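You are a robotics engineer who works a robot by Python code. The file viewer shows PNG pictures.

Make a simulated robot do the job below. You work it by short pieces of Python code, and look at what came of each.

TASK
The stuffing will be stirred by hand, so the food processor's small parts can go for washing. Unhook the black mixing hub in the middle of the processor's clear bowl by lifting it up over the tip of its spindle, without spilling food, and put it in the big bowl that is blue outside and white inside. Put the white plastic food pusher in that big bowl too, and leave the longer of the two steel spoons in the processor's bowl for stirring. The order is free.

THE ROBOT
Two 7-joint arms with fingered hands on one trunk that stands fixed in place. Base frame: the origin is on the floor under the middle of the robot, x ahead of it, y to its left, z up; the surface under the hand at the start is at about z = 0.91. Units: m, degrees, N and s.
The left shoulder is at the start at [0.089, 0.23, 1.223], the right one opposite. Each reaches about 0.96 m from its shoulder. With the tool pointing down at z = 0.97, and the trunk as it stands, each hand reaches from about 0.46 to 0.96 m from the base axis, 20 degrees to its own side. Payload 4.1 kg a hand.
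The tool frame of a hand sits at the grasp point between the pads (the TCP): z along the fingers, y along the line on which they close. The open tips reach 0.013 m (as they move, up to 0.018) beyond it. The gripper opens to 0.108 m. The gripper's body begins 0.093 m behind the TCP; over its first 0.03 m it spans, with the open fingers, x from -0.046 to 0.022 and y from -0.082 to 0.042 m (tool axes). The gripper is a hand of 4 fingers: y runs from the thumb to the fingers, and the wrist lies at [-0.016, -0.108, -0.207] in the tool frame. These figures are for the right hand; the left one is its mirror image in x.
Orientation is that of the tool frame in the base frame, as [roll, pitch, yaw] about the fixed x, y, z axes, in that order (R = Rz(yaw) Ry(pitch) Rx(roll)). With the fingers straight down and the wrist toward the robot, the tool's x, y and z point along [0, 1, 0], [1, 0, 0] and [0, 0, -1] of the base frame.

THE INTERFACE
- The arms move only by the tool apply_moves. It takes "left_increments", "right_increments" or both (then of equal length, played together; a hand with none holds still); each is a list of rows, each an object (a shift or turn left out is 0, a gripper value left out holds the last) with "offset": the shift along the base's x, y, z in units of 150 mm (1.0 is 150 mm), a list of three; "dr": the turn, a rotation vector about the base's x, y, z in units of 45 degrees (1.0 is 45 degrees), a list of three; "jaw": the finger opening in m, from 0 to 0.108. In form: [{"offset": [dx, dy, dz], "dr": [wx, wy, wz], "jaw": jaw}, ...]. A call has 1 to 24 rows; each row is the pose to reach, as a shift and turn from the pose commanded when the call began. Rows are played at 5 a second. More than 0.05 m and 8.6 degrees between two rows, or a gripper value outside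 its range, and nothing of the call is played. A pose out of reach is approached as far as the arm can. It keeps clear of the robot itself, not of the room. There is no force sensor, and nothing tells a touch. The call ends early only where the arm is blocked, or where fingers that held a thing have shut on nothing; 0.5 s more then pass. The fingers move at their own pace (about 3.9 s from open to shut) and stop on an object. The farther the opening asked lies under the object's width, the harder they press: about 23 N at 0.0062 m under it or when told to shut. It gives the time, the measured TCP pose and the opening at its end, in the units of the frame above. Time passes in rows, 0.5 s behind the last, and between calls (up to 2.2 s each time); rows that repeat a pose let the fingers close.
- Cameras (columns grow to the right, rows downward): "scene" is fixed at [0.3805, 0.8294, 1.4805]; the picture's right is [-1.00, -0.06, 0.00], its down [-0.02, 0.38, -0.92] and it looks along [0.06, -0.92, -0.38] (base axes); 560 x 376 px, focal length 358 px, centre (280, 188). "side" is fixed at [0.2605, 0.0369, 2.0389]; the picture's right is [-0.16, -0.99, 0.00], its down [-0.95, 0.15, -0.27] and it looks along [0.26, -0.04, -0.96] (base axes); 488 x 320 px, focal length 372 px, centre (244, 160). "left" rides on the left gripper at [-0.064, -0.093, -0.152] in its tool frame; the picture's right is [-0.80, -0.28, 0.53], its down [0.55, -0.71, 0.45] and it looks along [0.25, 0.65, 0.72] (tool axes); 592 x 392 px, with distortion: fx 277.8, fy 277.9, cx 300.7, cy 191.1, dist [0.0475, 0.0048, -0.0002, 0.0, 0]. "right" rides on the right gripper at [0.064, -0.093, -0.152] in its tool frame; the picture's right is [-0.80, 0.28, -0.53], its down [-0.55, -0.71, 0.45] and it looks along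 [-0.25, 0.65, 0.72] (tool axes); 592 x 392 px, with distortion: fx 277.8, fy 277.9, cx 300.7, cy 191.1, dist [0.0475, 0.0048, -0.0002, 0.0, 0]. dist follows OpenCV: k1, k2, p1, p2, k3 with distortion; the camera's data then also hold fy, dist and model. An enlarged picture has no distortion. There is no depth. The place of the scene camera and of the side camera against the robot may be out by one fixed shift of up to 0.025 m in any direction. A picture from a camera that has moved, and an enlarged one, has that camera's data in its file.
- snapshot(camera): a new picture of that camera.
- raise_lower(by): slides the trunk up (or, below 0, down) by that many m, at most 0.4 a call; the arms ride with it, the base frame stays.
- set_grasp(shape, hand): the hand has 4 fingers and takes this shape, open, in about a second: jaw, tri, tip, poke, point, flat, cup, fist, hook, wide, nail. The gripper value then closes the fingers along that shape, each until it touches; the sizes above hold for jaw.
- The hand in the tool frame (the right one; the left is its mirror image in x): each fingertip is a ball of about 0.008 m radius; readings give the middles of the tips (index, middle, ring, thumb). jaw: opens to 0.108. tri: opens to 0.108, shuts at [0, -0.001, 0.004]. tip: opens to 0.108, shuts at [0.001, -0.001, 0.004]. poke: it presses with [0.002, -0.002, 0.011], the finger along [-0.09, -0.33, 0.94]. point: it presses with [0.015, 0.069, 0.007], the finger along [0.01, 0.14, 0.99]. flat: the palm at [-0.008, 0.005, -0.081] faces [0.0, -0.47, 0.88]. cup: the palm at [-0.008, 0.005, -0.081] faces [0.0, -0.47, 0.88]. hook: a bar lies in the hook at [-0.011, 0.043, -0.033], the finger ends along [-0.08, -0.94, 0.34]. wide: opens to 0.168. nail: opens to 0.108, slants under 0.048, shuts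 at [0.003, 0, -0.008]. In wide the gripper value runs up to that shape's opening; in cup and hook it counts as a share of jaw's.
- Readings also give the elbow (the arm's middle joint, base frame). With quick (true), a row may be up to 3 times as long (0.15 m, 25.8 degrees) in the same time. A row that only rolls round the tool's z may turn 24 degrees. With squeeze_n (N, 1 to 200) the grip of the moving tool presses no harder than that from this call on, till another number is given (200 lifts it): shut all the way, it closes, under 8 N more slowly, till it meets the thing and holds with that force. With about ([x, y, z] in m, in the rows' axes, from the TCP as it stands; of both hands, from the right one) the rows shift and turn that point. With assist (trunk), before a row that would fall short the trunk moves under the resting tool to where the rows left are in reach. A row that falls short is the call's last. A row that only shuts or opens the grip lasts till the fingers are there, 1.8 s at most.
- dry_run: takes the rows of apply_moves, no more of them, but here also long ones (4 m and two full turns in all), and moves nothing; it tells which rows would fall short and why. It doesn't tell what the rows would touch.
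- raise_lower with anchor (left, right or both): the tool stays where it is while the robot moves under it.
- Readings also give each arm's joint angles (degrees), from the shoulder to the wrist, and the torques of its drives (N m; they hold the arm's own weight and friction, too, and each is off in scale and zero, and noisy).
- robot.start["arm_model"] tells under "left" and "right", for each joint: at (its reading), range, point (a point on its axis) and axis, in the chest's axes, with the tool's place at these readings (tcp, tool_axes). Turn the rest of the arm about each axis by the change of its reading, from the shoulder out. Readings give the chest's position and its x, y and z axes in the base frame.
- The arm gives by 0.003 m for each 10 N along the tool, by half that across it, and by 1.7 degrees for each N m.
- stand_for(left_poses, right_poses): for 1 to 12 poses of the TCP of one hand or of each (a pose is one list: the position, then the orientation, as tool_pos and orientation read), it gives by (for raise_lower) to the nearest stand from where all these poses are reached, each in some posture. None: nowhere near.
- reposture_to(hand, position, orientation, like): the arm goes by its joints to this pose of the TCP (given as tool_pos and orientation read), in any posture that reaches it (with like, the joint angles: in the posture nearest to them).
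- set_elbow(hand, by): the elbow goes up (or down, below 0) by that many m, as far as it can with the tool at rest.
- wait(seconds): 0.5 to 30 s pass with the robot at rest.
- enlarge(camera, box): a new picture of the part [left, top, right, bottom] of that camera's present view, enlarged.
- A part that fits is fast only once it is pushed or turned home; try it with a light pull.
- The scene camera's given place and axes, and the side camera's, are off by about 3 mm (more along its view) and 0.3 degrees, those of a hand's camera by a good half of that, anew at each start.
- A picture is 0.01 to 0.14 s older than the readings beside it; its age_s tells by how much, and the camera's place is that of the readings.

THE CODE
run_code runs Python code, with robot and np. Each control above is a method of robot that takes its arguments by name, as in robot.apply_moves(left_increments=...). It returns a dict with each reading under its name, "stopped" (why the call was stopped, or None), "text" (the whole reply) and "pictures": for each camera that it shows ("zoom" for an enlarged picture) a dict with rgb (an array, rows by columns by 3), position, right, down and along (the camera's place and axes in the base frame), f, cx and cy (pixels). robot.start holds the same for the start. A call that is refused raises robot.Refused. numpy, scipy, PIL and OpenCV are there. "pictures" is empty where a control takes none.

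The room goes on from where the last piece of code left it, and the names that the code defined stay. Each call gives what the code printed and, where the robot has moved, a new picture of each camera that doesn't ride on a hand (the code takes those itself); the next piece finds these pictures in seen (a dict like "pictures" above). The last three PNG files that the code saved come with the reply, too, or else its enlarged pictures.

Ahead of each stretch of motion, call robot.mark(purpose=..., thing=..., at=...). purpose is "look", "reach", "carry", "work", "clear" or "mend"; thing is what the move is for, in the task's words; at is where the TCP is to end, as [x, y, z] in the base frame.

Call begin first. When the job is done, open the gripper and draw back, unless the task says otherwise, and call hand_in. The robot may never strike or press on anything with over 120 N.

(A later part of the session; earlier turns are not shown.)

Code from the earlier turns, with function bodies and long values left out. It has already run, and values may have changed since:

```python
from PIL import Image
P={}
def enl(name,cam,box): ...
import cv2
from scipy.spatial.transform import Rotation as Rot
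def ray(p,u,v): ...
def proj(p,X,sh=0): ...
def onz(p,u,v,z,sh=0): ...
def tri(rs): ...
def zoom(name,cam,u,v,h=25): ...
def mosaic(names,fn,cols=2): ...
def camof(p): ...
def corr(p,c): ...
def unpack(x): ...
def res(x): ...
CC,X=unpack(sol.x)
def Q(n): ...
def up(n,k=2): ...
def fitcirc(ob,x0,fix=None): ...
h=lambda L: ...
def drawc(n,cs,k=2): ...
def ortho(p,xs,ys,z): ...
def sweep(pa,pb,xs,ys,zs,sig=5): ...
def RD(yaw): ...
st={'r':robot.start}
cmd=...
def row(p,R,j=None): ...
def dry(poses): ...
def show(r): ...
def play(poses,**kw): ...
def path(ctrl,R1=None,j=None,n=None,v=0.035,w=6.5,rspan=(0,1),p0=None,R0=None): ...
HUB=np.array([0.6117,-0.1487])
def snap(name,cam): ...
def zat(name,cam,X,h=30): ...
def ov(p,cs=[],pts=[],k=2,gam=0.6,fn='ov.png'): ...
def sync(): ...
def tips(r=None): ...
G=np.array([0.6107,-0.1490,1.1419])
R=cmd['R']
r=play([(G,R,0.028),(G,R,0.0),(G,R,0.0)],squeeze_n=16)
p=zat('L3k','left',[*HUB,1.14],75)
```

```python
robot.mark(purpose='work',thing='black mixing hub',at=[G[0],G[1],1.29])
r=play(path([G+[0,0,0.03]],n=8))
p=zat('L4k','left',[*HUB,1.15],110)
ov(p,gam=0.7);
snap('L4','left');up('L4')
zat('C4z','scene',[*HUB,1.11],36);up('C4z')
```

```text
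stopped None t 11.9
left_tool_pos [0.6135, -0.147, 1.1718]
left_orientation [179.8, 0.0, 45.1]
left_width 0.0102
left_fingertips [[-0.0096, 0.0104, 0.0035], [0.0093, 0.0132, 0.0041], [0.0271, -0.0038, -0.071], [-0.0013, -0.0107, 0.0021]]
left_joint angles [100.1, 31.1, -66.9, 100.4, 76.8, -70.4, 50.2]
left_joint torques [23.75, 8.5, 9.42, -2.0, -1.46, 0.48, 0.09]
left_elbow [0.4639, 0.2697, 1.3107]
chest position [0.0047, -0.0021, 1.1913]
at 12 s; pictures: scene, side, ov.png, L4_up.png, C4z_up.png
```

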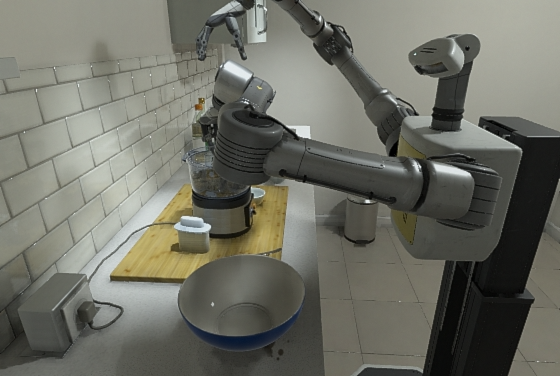

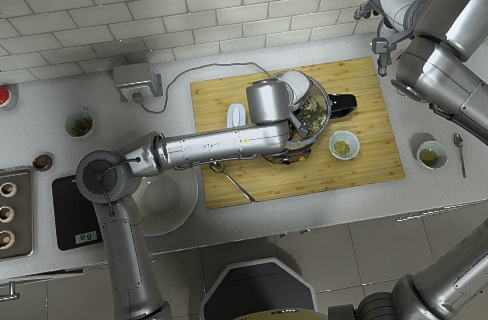

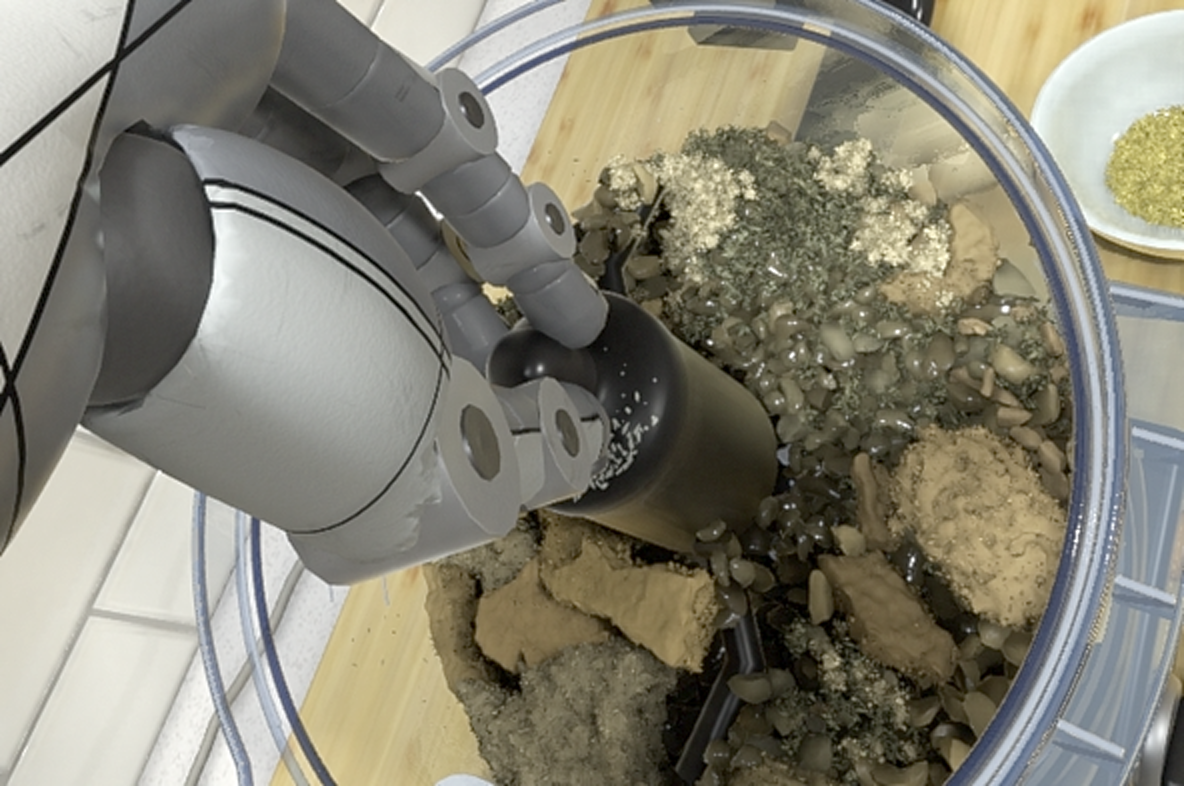

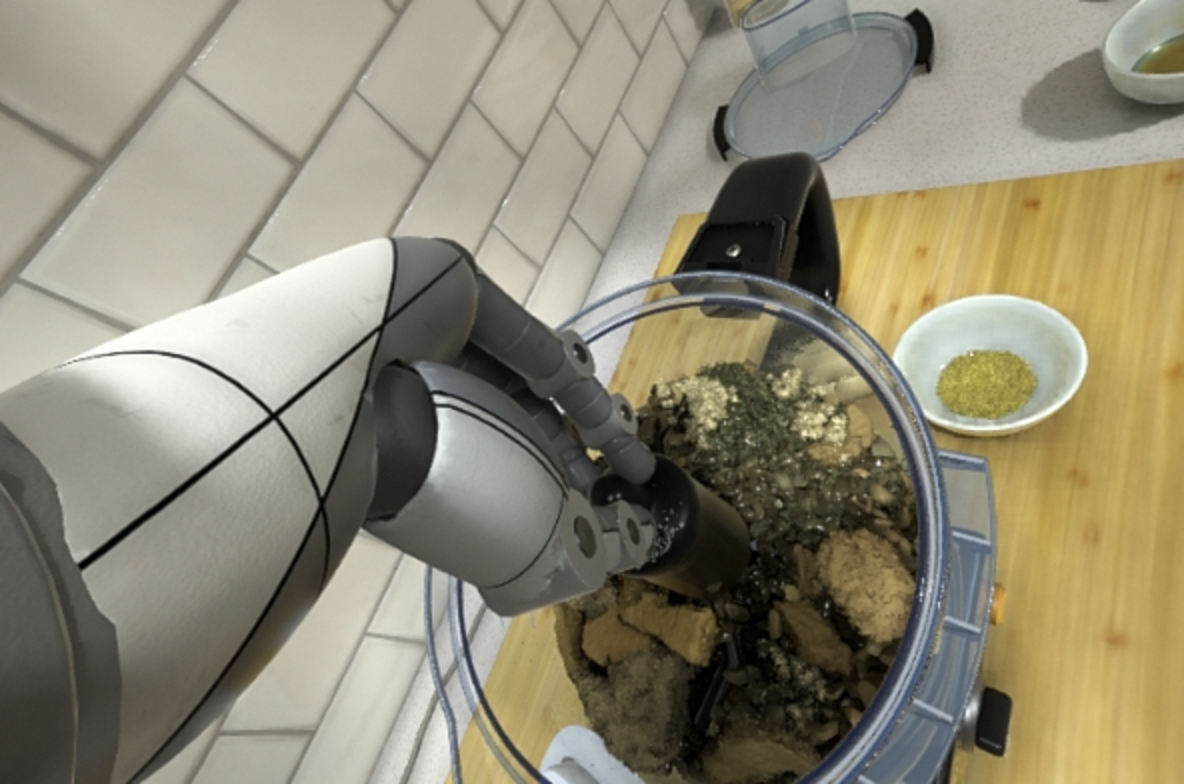

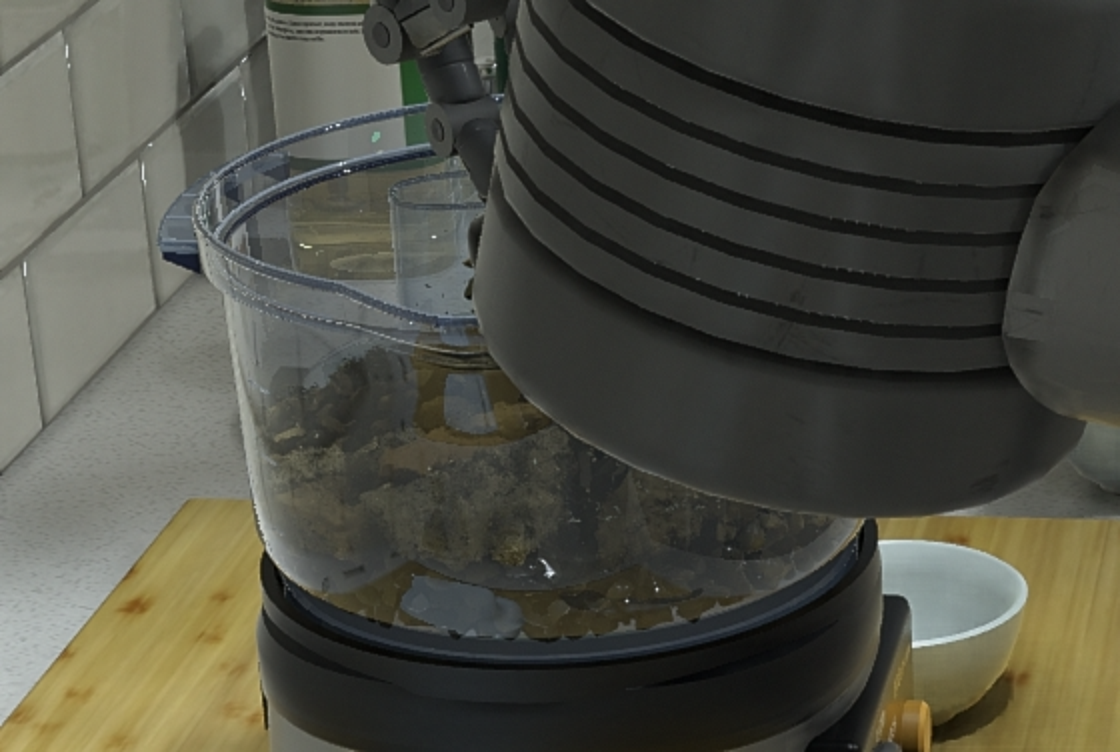

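```python
r=play(path([G+[-0.001,-0.001,0.075]],n=10))
p=zat('L5k','left',[*HUB,1.16],110)
ov(p,gam=0.7);
p=zat('R5k','right',[*HUB,1.16],80);ov(p,gam=0.7,fn='ov2.png');
zat('C5z','scene',[*HUB,1.14],36);up('C5z')
```

```text
stopped None t 14.9
left_tool_pos [0.6116, -0.1485, 1.2168]
left_orientation [179.9, 0.0, 45.1]
left_width 0.009
left_fingertips [[-0.0094, 0.0113, 0.0043], [0.0093, 0.0132, 0.0041], [0.0271, -0.0038, -0.071], [-0.0005, -0.0123, 0.0029]]
left_joint angles [104.2, 31.1, -64.8, 97.1, 81.6, -72.5, 47.8]
left_joint torques [23.62, 8.17, 9.38, -2.17, -1.46, 0.59, 0.13]
left_elbow [0.4565, 0.2651, 1.3386]
chest position [0.0047, -0.0021, 1.1917]
at 15 s; pictures: scene, side, ov.png, ov2.png, C5z_up.png
```

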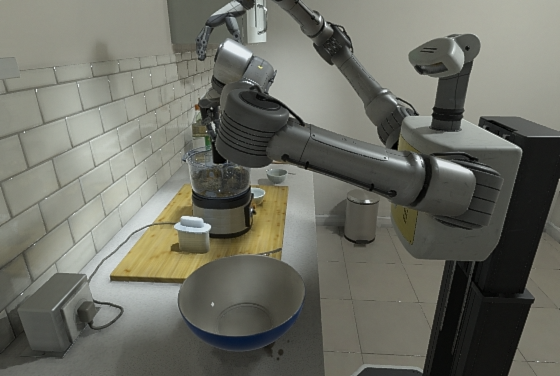

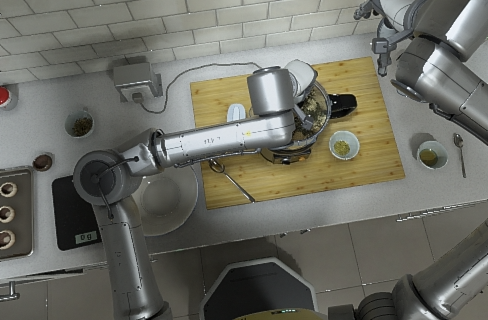

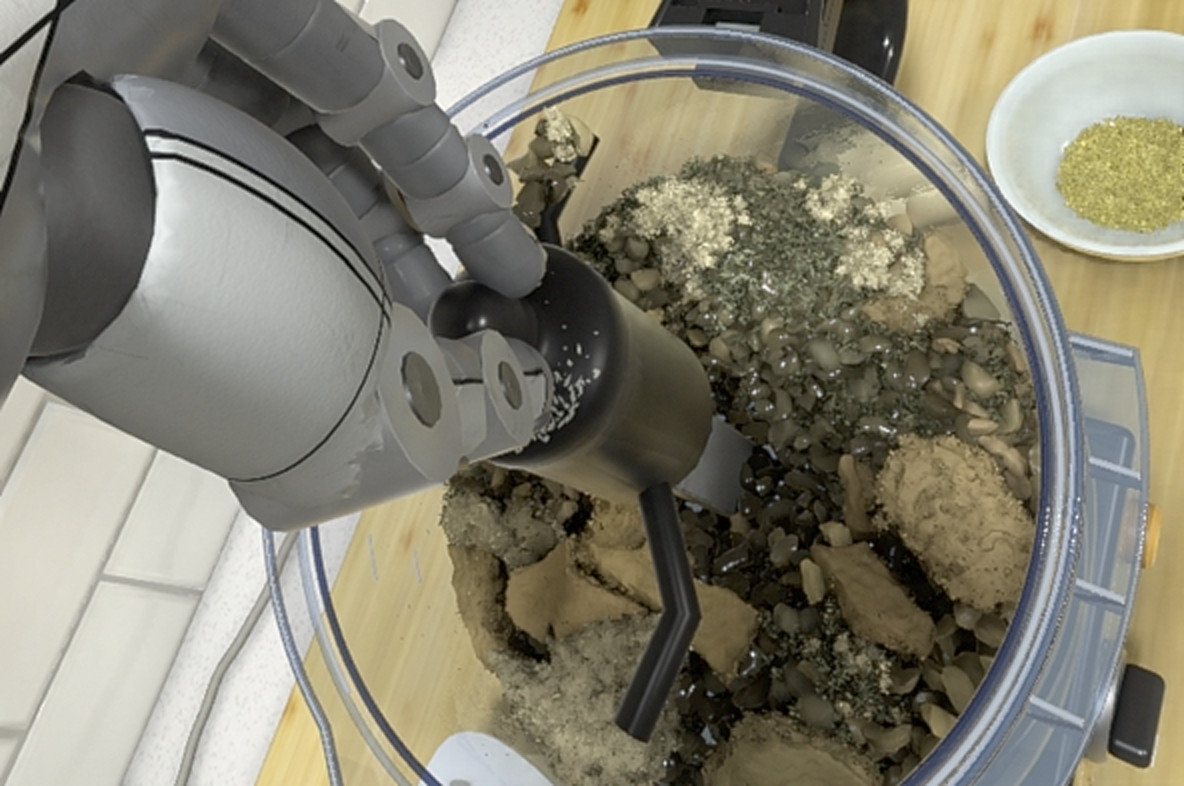

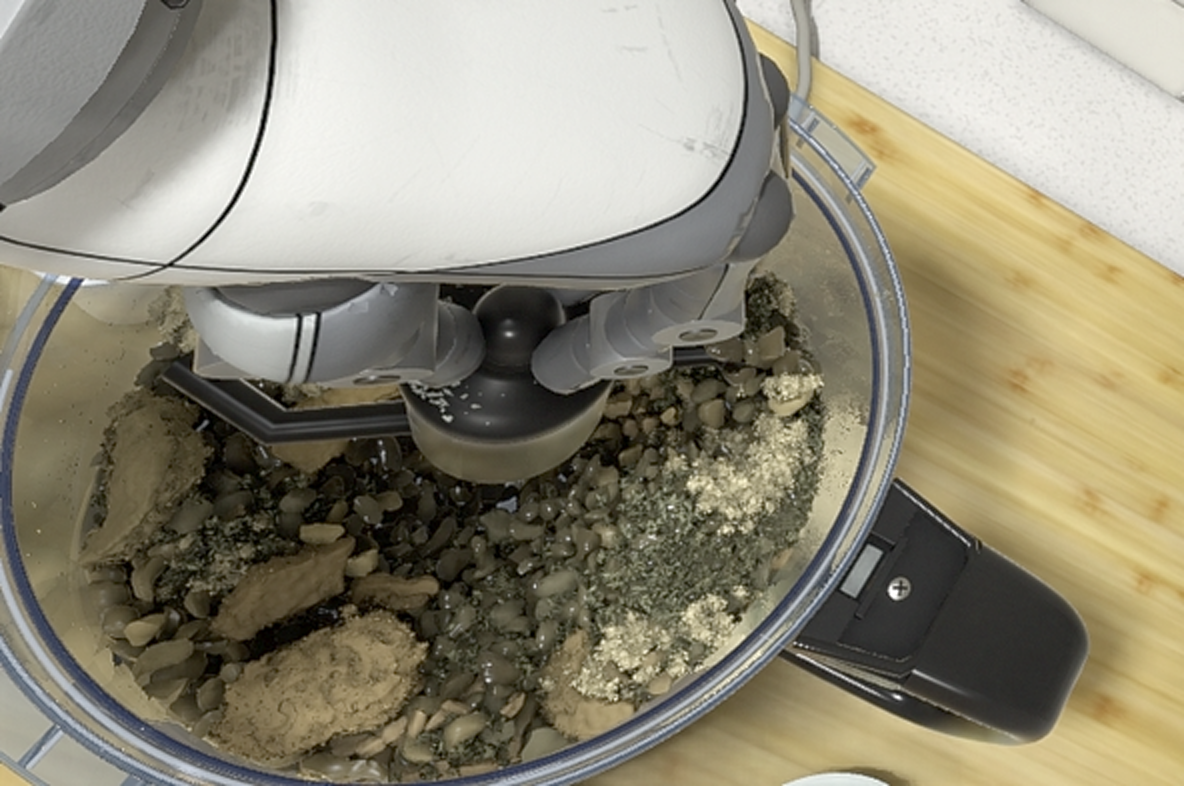

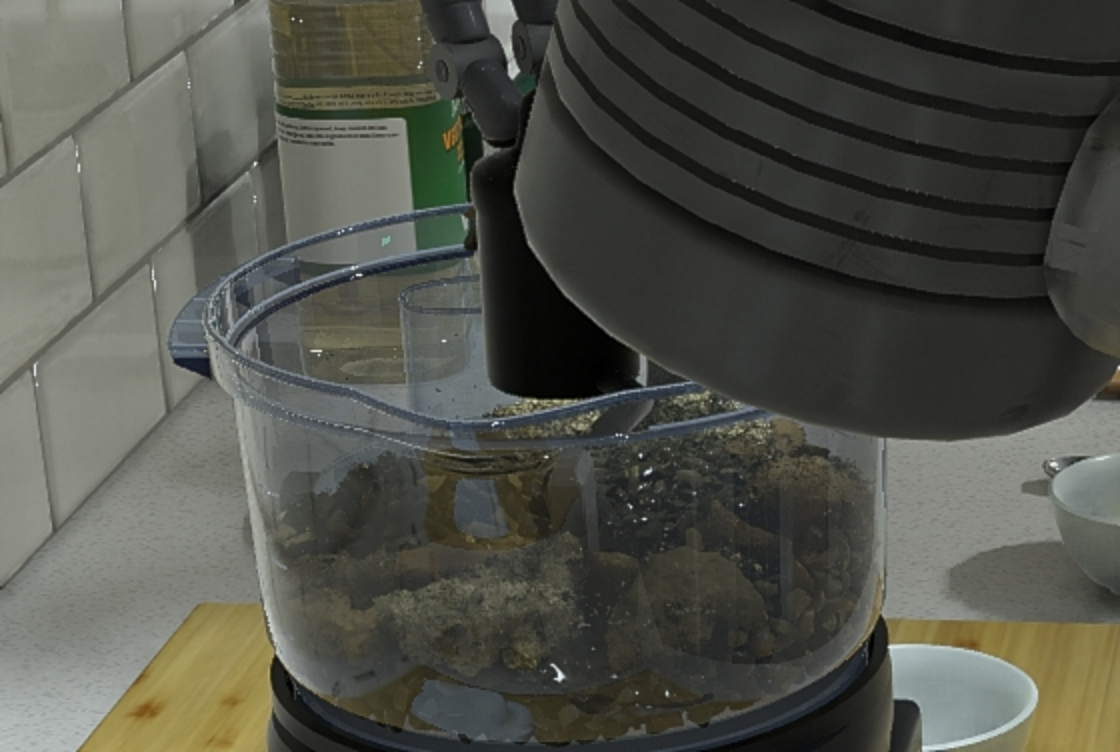

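```python
Lk=corr(P['L5k'],np.zeros(6));Rk=corr(P['R5k'],CC['right'])
for nm,(a,b) in {'near tip':((632,731),(170,373)),'near bend':((683,617),(277,427)),'near root':((655,490),(410,419)),'far tip':((592,140),(790,400)),'far bend':((550,212),(722,358))}.items():
    X,e=tri([ray(Lk,a[0]/2,a[1]/2),ray(Rk,b[0]/2,b[1]/2)]);print(nm,X,np.round(e,4),X[:2]-HUB,np.linalg.norm(X[:2]-HUB))
for z in np.arange(1.10,1.17,0.01): print(round(z,2),proj(Q('C5z'),[HUB[0],HUB[1]+0.022,z])*2,proj(Q('C5z'),[HUB[0],HUB[1],z])*2)
X=[0.635,-0.205,1.16]
a=ov(zat('L5f','left',X,32),gam=0.6,fn=None,k=1.5)
b=ov(zat('R5f','right',X,24),gam=0.6,fn=None,k=1.5)
Image.fromarray(np.vstack([a,b])).save('ov.png')
ov(zat('C5f','scene',[*HUB,1.14],20),gam=0.5,fn='ov2.png')
ov(zat('S5f','side',X,20),gam=0.7,fn='ov3.png');
```

```text
near tip [ 0.585  -0.0915  1.1553] [0.0005 0.0005] [-0.0267  0.0572] 0.06311092183906965
near bend [ 0.5862 -0.1137  1.143 ] [0.0005 0.0005] [-0.0255  0.035 ] 0.04328143773073864
near root [ 0.5993 -0.1357  1.1456] [0.0005 0.0005] [-0.0124  0.013 ] 0.017994455093128157
far tip [ 0.6387 -0.2099  1.1599] [0.0011 0.0011] [ 0.027  -0.0612] 0.06690775550101818
far bend [ 0.6401 -0.1884  1.1632] [0. 0.] [ 0.0284 -0.0397] 0.048780758459769806
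1.1 [[557.3844 547.4202]] [[574.5367 519.1964]]
1.11 [[555.0172 513.2366]] [[572.2788 485.5737]]
1.12 [[552.6323 478.795 ]] [[570.0043 451.7022]]
1.13 [[550.2292 444.0926]] [[567.7128 417.5792]]
1.14 [[547.8079 409.1264]] [[565.4043 383.202 ]]
1.15 [[545.3681 373.8934]] [[563.0785 348.5676]]
1.16 [[542.9097 338.3906]] [[560.7352 313.6732]]
at 15 s; pictures: ov.png, ov2.png, ov3.png
```

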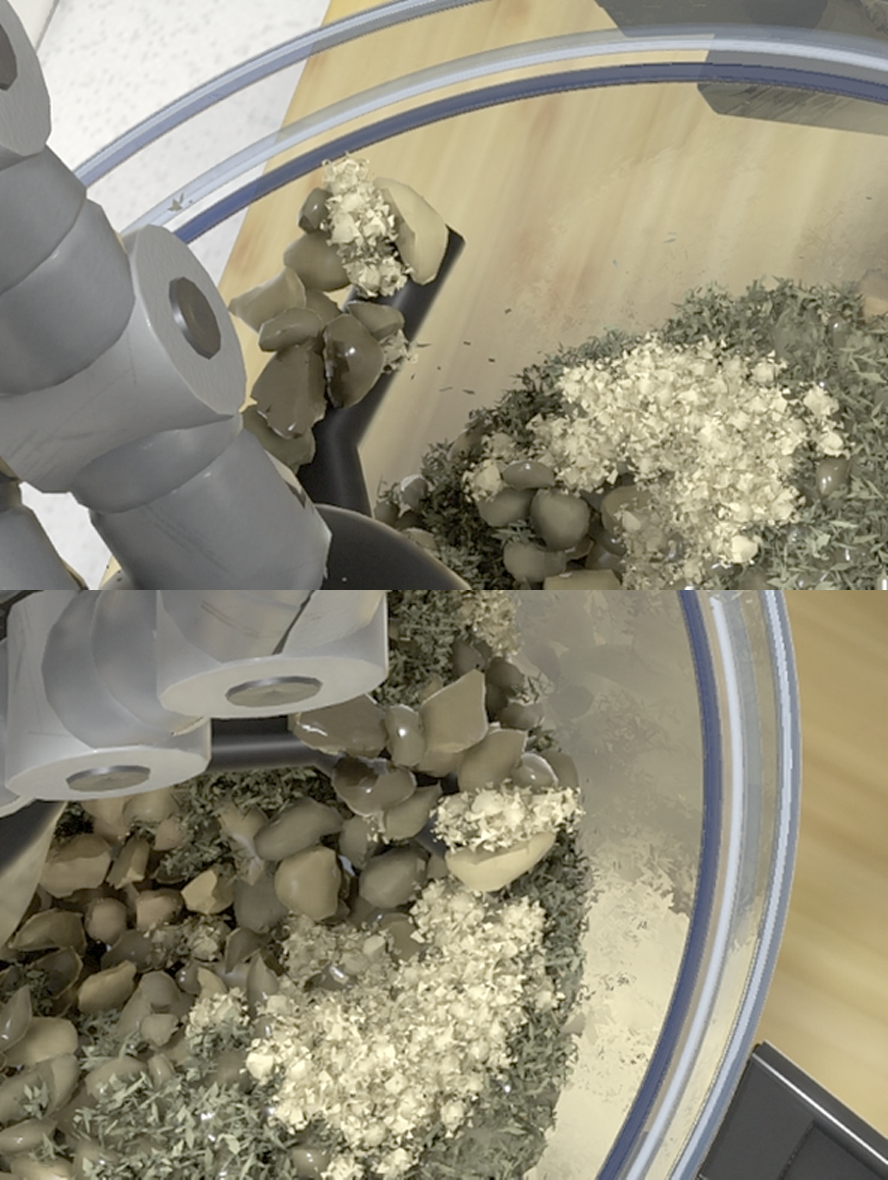

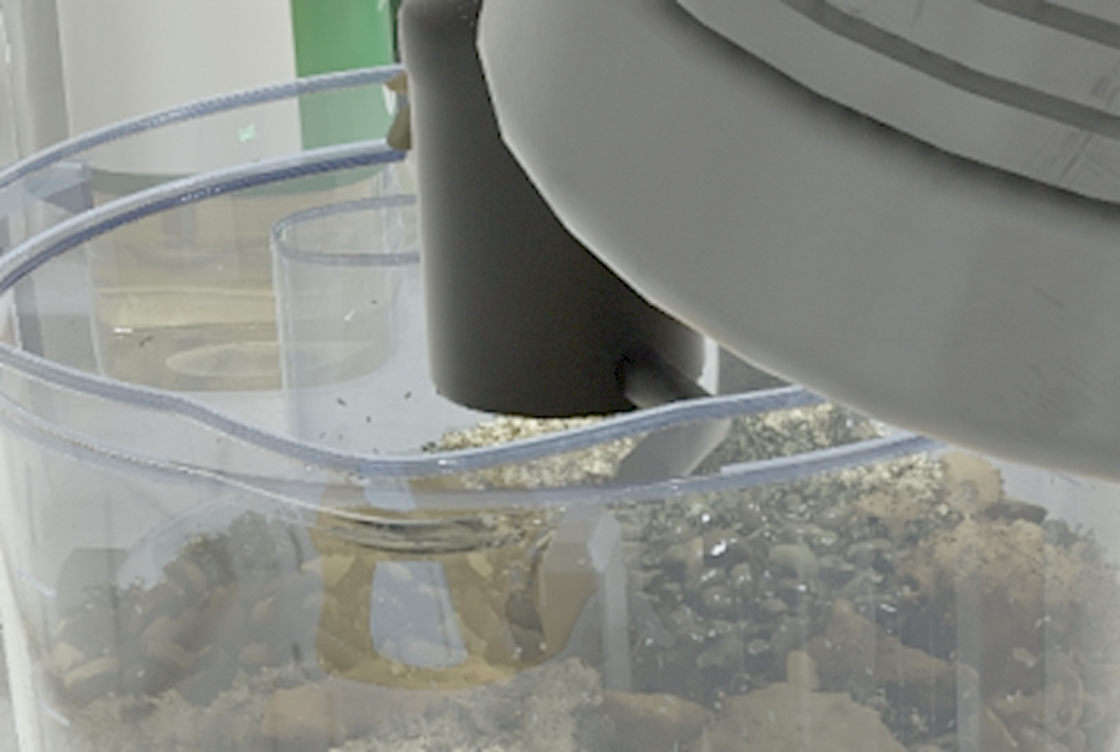

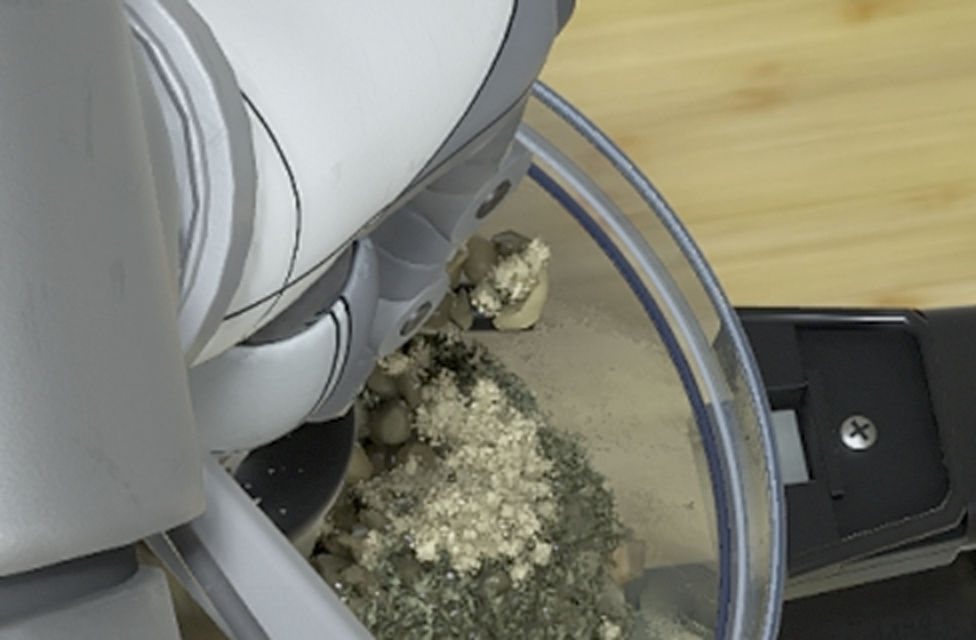

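```python
p0=cmd['p'].copy();R0=cmd['R'];piv=p0+[0,0,-0.057]
def tiltpose(a,sh):
    T=Rot.from_rotvec(np.radians([0,a,0]));return (piv+T.apply(p0-piv)+sh,T*R0,None)
us=[0.06,0.2,0.38,0.56,0.74,0.9,1.0]
rows=[tiltpose(36*u,np.array([-0.004,0.008,0.006])*u) for u in us]
d=dry(rows)
if 'every row is in reach' in d['text']:
    robot.mark(purpose='work',thing='black mixing hub',at=rows[-1][0].tolist())
    r=play(rows)
    ov(zat('L6k','left',[*HUB,1.16],110),gam=0.7)
    ov(zat('C6f','scene',[*HUB,1.15],30),gam=0.6,fn='ov2.png')
```

```text
every row is in reach
left fingertips at the last pose, as now bent (base frame): [[0.64, -0.156, 1.208], [0.652, -0.144, 1.199], [0.696, -0.119, 1.26], [0.632, -0.133, 1.215]]
stopped None t 16.8
left_tool_pos [0.6426, -0.1417, 1.2125]
left_orientation [-152.9, 24.8, 51.0]
left_width 0.0107
left_fingertips [[-0.0095, 0.0097, 0.0028], [0.0093, 0.0132, 0.0041], [0.0271, -0.0038, -0.071], [-0.0009, -0.0115, 0.0014]]
left_joint angles [105.4, 15.6, -55.5, 48.5, 110.0, -93.3, 24.1]
left_joint torques [27.4, 11.25, 5.99, 0.7, -0.42, 0.5, 0.09]
left_elbow [0.4542, 0.1592, 1.3234]
chest position [0.005, -0.0027, 1.1914]
at 17 s; pictures: scene, side, ov.png, ov2.png
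```

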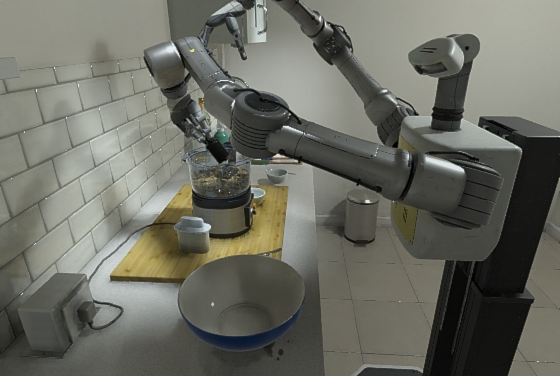

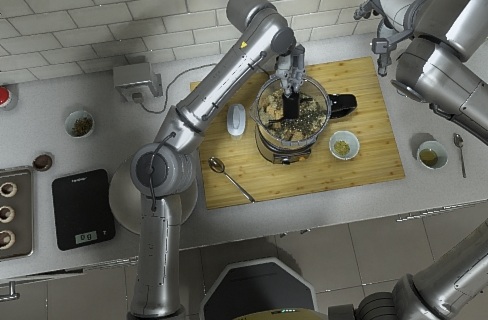

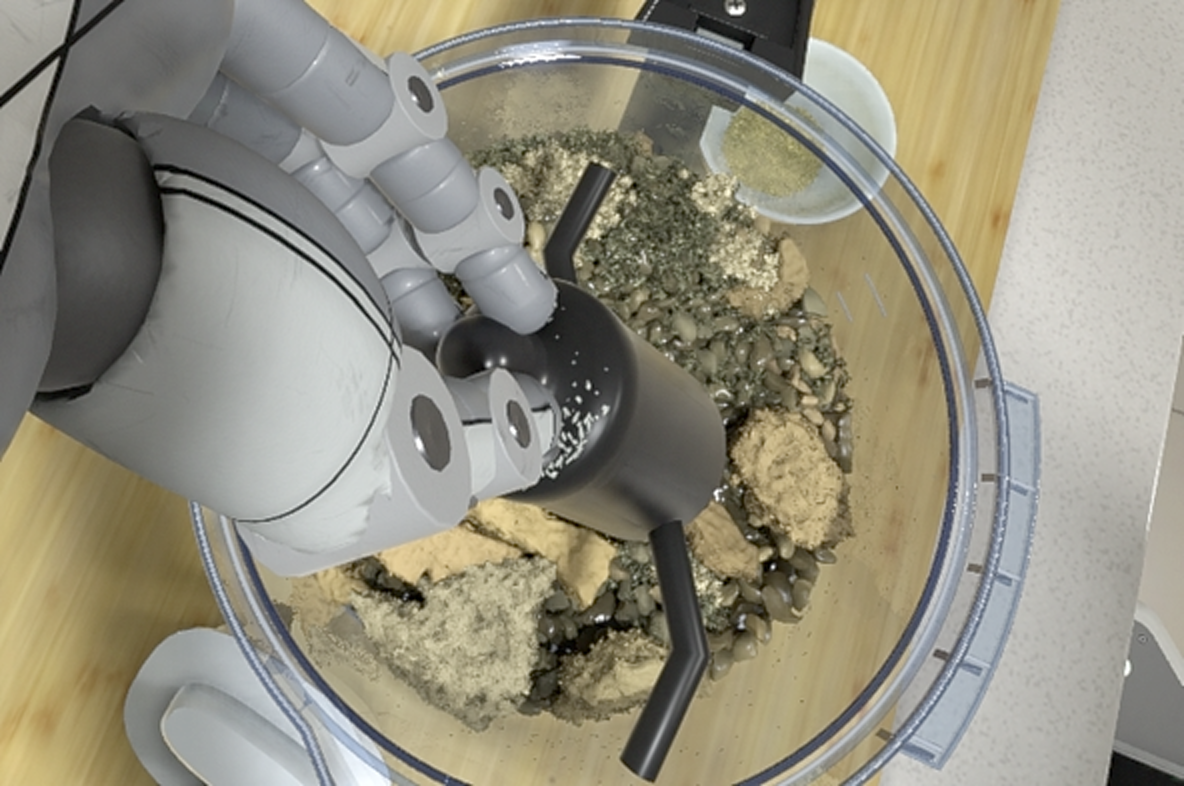

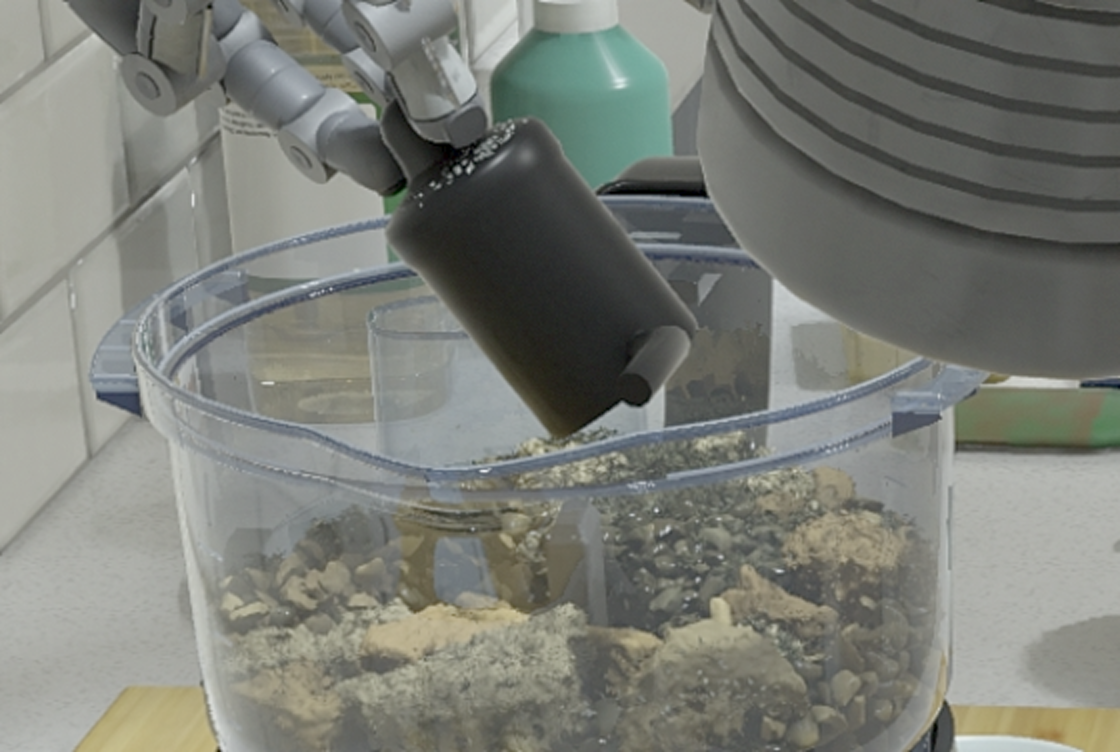

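```python
a=ov(zat('S6f','side',[*HUB,1.16],34),gam=0.7,fn='ov.png')
b=ov(zat('R6f','right',[*HUB,1.16],70),gam=0.7,fn='ov2.png')
BC=np.array([0.488,0.2486]);nn=np.array([0.848,-0.53])
HT=BC-0.027*nn
off=np.array([0,0,0.057])
pv=cmd['p']+cmd['R'].apply(off)
rows=path([[pv[0],pv[1],1.245],[0.53,0.08,1.245],[*HT,1.19],[*HT,1.05]],RD(-11),n=22,p0=pv,rspan=(0.02,0.8))
rows=[(p-R.apply(off),R,None) for p,R,_ in rows]
for p,R,_ in rows: print(p,p+R.apply([0,0,0.074]),R.as_euler('xyz',degrees=True).round(0))
d=dry(rows)
```

```text
[ 0.6392 -0.1419  1.2171] [ 0.5957 -0.1419  1.1572] [-153.   25.   51.]
[ 0.6385 -0.1409  1.2285] [ 0.5953 -0.1406  1.1684] [-153.   24.   50.]
[ 0.6357 -0.1365  1.2461] [ 0.594  -0.1355  1.185 ] [-155.   24.   48.]
[ 0.6297 -0.1241  1.2663] [ 0.5899 -0.122   1.204 ] [-157.   24.   44.]
[ 0.6195 -0.1007  1.2832] [ 0.5822 -0.0975  1.2194] [-159.   23.   39.]
[ 0.6062 -0.0697  1.293 ] [ 0.5721 -0.0655  1.2275] [-162.   22.   34.]
[ 0.5926 -0.0376  1.2966] [ 0.5617 -0.0325  1.2296] [-165.   20.   29.]
[ 0.5788 -0.0051  1.2972] [0.5512 0.0005 1.2288] [-167.   18.   24.]
[0.5649 0.0275 1.2964] [0.5407 0.0334 1.2267] [-169.   17.   19.]
[0.5509 0.0603 1.294 ] [0.5302 0.066  1.2232] [-172.   15.   15.]
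[0.5368 0.093  1.29  ] [0.5197 0.0985 1.2183] [-173.   12.   10.]
[0.5228 0.1257 1.2843] [0.5092 0.1306 1.2118] [-175.   10.    6.]
[0.5089 0.1582 1.2768] [0.4988 0.1623 1.2036] [-177.    8.    1.]
[0.4953 0.19   1.2659] [0.4886 0.1929 1.1923] [-178.    5.   -3.]
[0.4831 0.218  1.2467] [0.4799 0.2196 1.1728] [-179.    3.   -7.]
[0.4734 0.2396 1.2197] [0.4734 0.2396 1.1457] [-180.   -0.  -11.]
[0.4687 0.2527 1.1879] [0.4687 0.2527 1.1139] [-180.   -0.  -11.]
[0.4665 0.2591 1.1597] [0.4665 0.2591 1.0857] [-180.   -0.  -11.]
[0.4655 0.2617 1.1372] [0.4655 0.2617 1.0632] [-180.   -0.  -11.]
[0.4652 0.2627 1.1209] [0.4652 0.2627 1.0469] [-180.   -0.  -11.]
[0.4651 0.2629 1.1108] [0.4651 0.2629 1.0368] [-180.   -0.  -11.]
[0.4651 0.2629 1.107 ] [0.4651 0.2629 1.033 ] [-180.   -0.  -11.]
every row is in reach
left fingertips at the last pose, as now bent (base frame): [[0.456, 0.254, 1.103], [0.473, 0.249, 1.103], [0.494, 0.262, 1.178], [0.469, 0.275, 1.104]]
at 17 s; pictures: scene, side, ov.png, ov2.png
```

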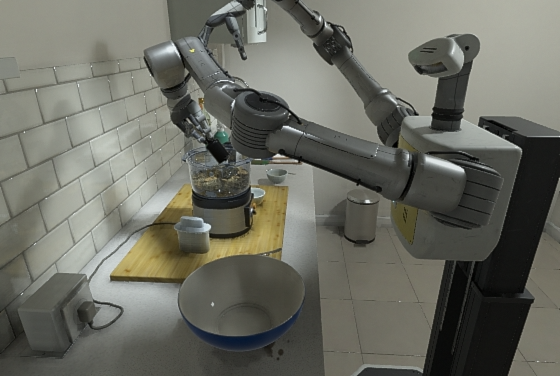

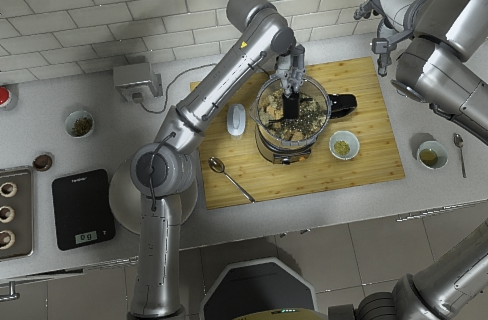

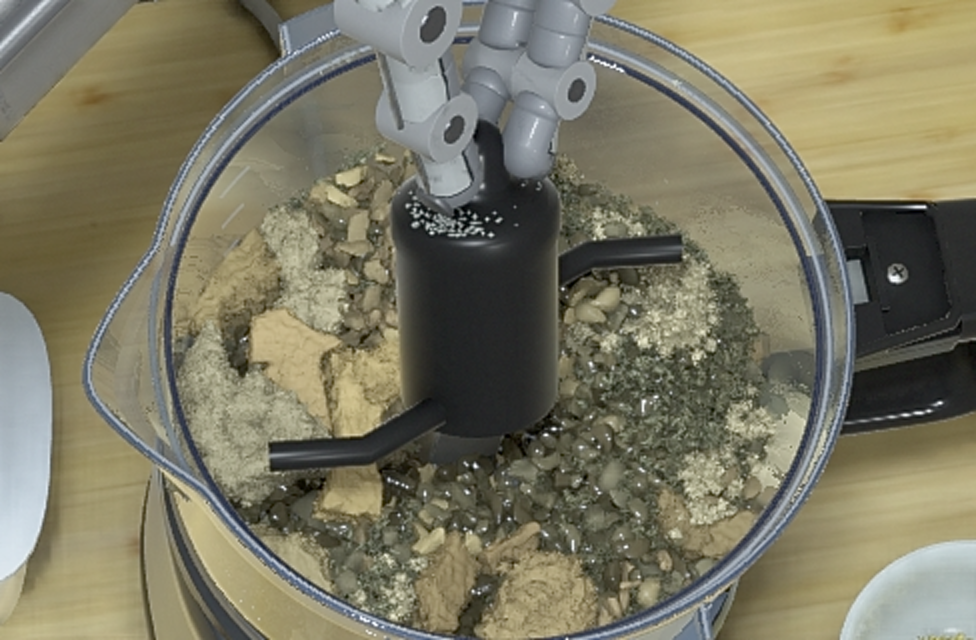

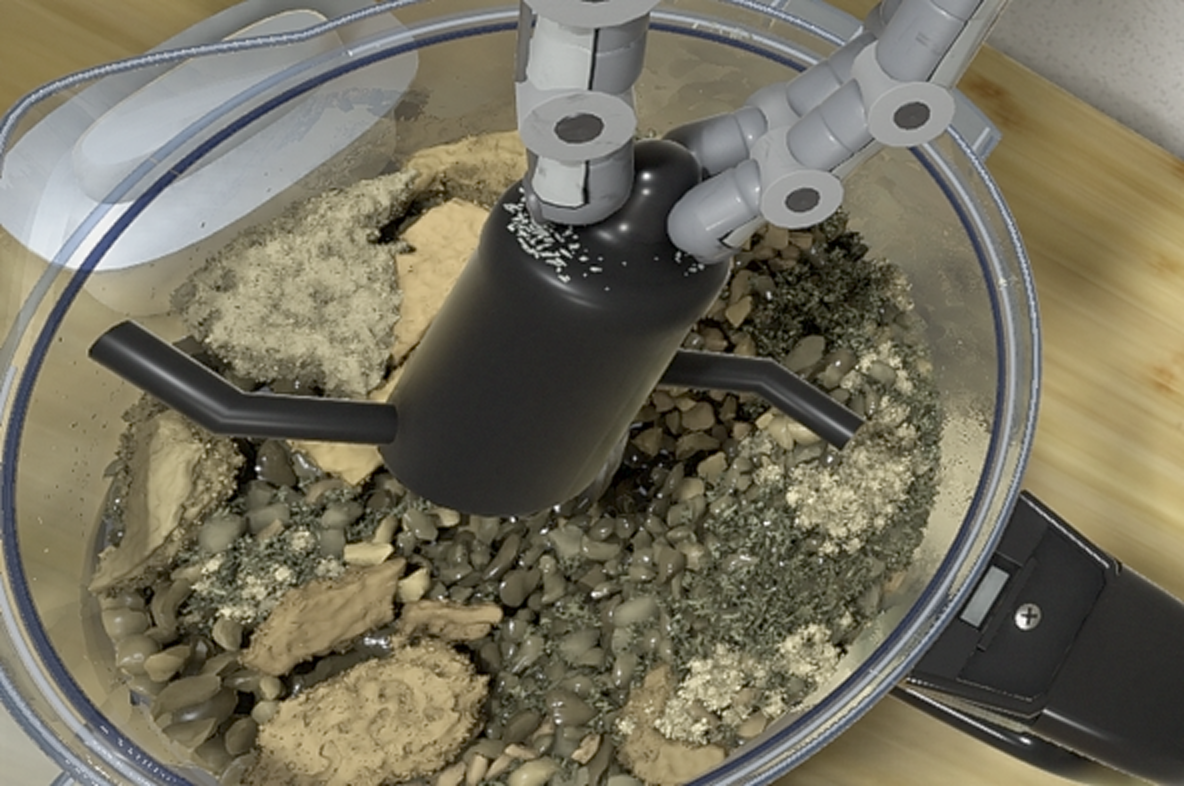

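```python
robot.mark(purpose='carry',thing='black mixing hub',at=[*HT,0.997])
r=play(rows)
snap('L7','left');up('L7')
zat('C7','scene',[*BC,1.02],85);up('C7')
ov(zat('L7z','left',[*BC,0.95],100),[[*BC,0.929,0.0594]],[[*HT,0.922]]);
```

```text
stopped None t 22.6
left_tool_pos [0.4665, 0.2648, 1.1063]
left_orientation [179.6, 0.2, -11.2]
left_width 0.0104
left_fingertips [[-0.0099, 0.0096, 0.0048], [0.0096, 0.0107, 0.0031], [0.0271, -0.0038, -0.071], [0.0001, -0.0118, 0.0032]]
left_joint angles [51.6, 78.7, -21.6, 122.7, 129.2, -84.9, -39.8]
left_joint torques [15.74, 12.72, 8.29, -1.1, -0.17, 0.6, 0.07]
left_elbow [0.2548, 0.5799, 1.2017]
chest position [0.0048, 0.0, 1.1896]
at 23 s; pictures: scene, side, L7_up.png, C7_up.png, ov.png
```

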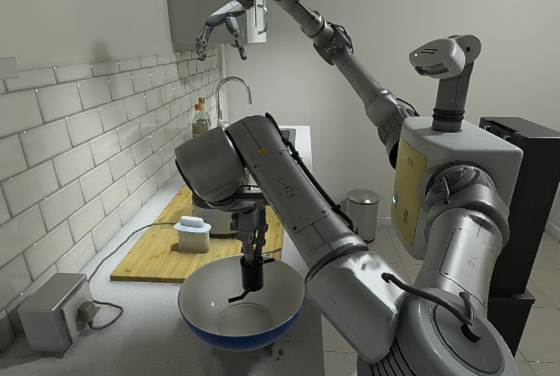

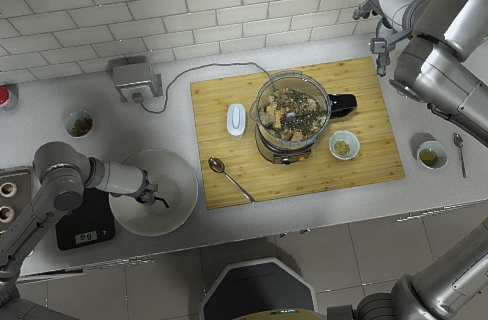

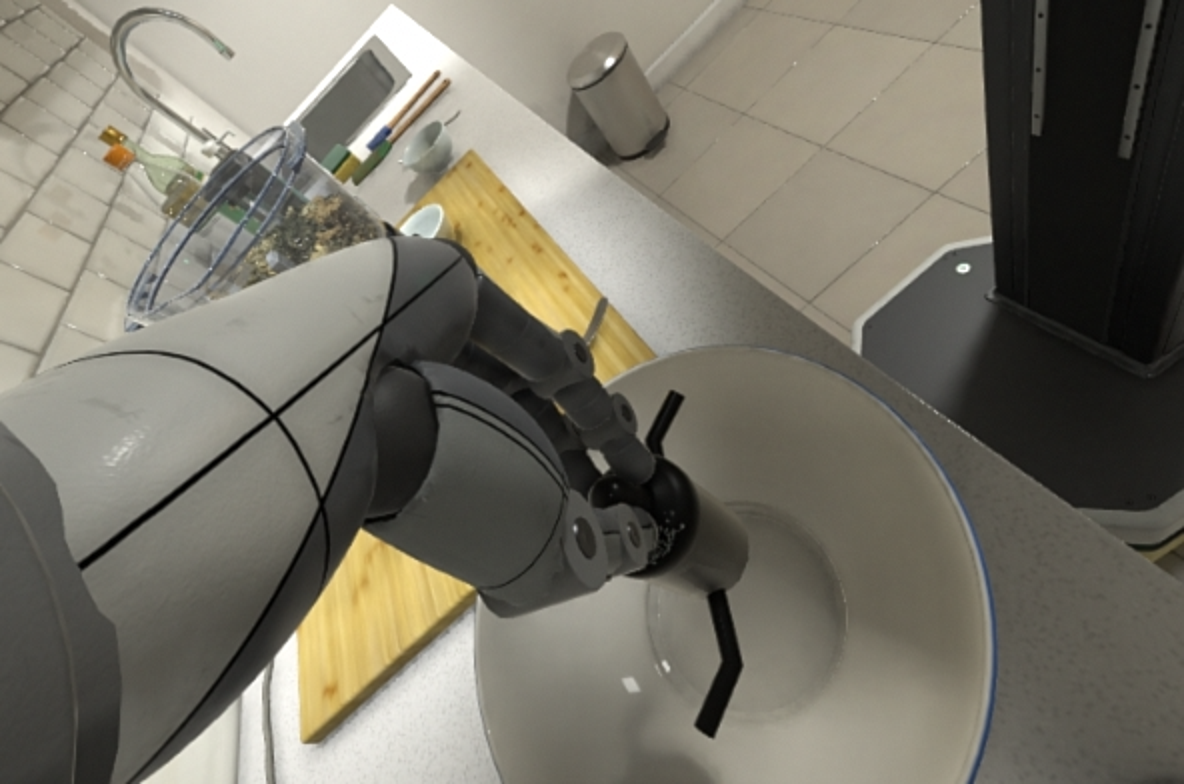

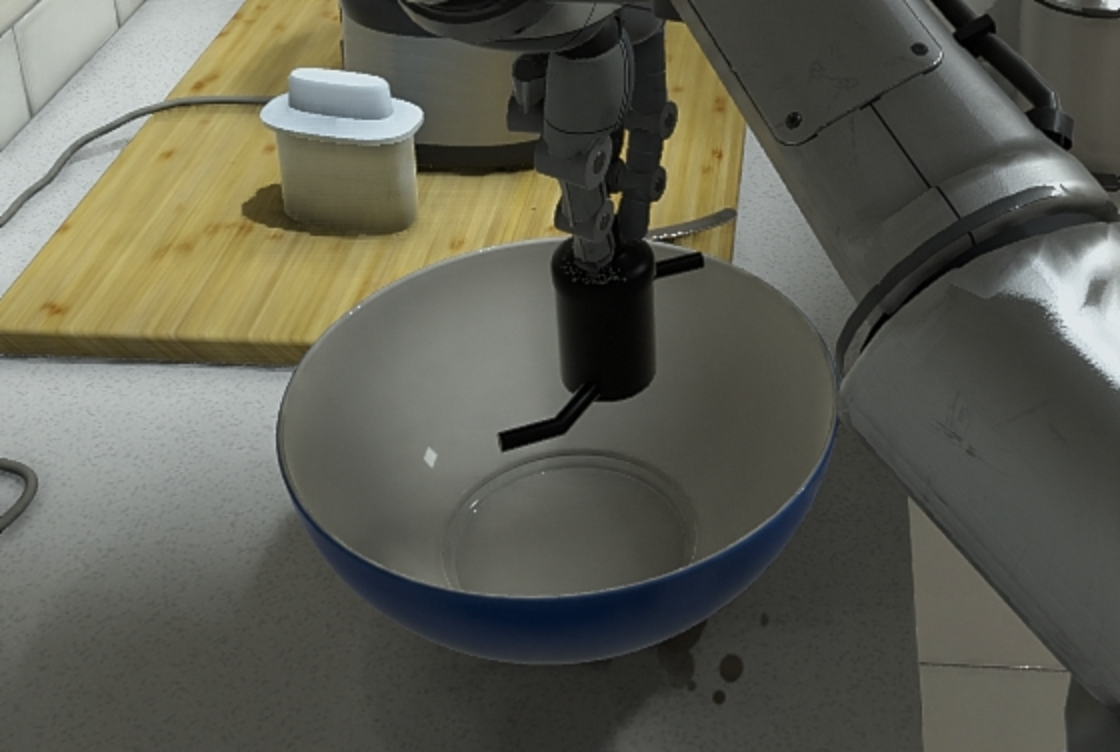

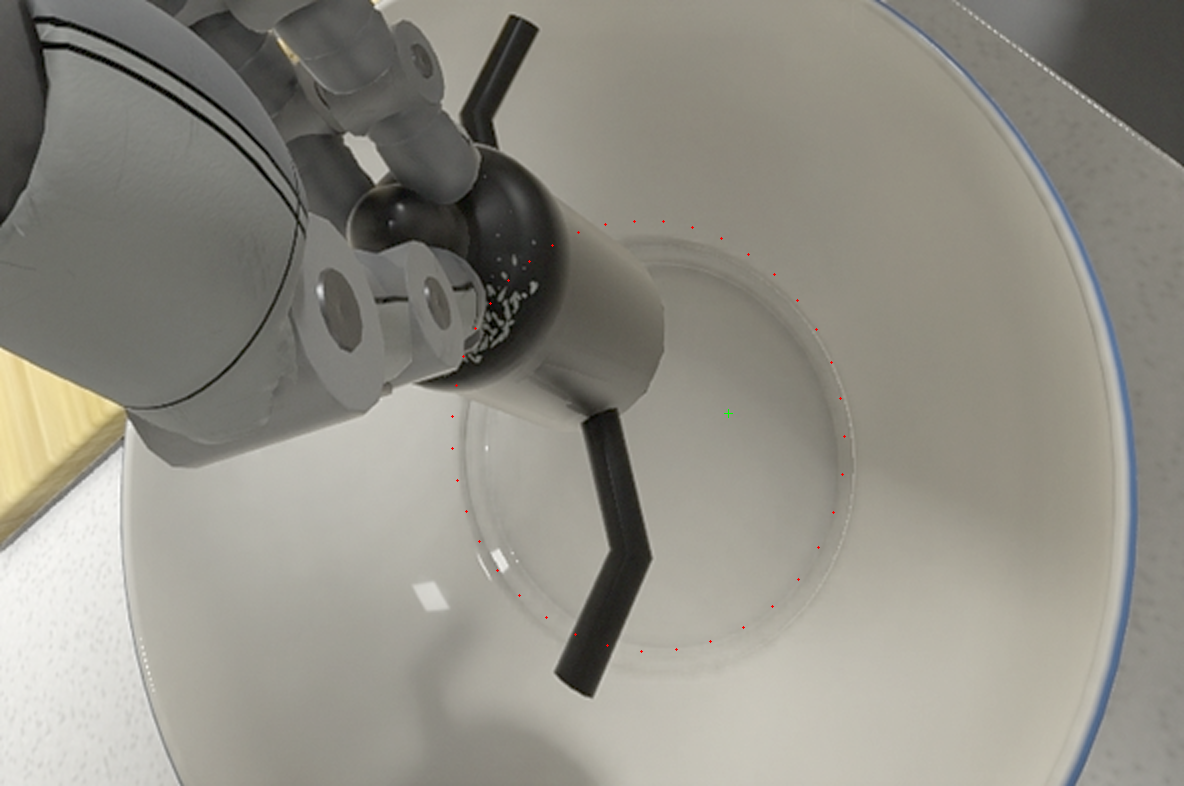

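```python
L=P['L7z'];Cc=Q('C7')
print('rim L only',fitcirc([(L,h([(885,0),(1000,100),(1090,260),(1137,480),(1120,660),(1080,780),(121,500),(135,640),(175,775)]))],[0.488,0.2486,1.014,0.1235]))
print('rim',fitcirc([(L,h([(885,0),(1000,100),(1090,260),(1137,480),(1120,660),(1080,780),(121,500),(135,640),(175,775)])),(Q('c3'),[(113,205),(140,142),(200,100),(290,79),(380,91),(440,133),(456,180),(430,240),(360,284),(270,299),(190,288),(130,250)])],[0.488,0.2486,1.014,0.1235]))
print('outer',fitcirc([(L,h([(650,235),(740,260),(815,335),(855,460),(830,570),(760,648),(670,673),(490,580),(457,440)])),(Cc,h([(447,540),(480,480),(530,457),(590,450),(650,465),(690,505)]))],[0.488,0.2486,0.92,0.06]))
print('inner',fitcirc([(L,h([(660,265),(740,290),(810,360),(838,450),(760,612),(670,648),(520,560),(485,450)])),(Cc,h([(465,550),(495,495),(540,475),(590,468),(640,480),(678,515)]))],[0.488,0.2486,0.92,0.06]))
for nm,(a,b) in {'near tip':((575,684),(502,441)),'near bend':((630,553),(560,426)),'near root':((601,417),(593,388)),'far tip':((523,22),(703,260))}.items():
    X,e=tri([ray(L,a[0]/2,a[1]/2),ray(Cc,b[0]/2,b[1]/2)]);print(nm,X,np.round(e,4),X-r['left_tool_pos'])
tp=np.array(r['left_tool_pos'])
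zat('C7h','scene',tp+[0,0,-0.045],40)
ov(Q('C7h'),[[tp[0],tp[1],tp[2]-0.074,0.02]],list(tips()),fn='ov.png')
zat('C7b','scene',[*BC,0.93],34);ov(Q('C7b'),[],[],fn='ov2.png',gam=0.8);
```

```text
rim L only (array([0.4235, 0.3699, 1.2582, 0.    ]), np.float64(2.2380190569957744e-09))
rim (array([0.4869, 0.253 , 1.0169, 0.1219]), np.float64(0.002259282170148827))
outer (array([0.4869, 0.2578, 0.9397, 0.0573]), np.float64(0.002062865088377455))
inner (array([0.4856, 0.259 , 0.9354, 0.0502]), np.float64(0.0019193640673692072))
near tip [0.5002 0.3206 1.0448] [0.0005 0.0005] [ 0.0337  0.0558 -0.0615]
near bend [0.4789 0.3097 1.0443] [0.0007 0.0007] [ 0.0124  0.0449 -0.062 ]
near root [0.4685 0.2888 1.0472] [0.0009 0.0009] [ 0.002   0.024  -0.0591]
far tip [0.4289 0.2181 1.0638] [0.0016 0.0016] [-0.0376 -0.0467 -0.0425]
at 23 s; pictures: ov.png, ov2.png
```

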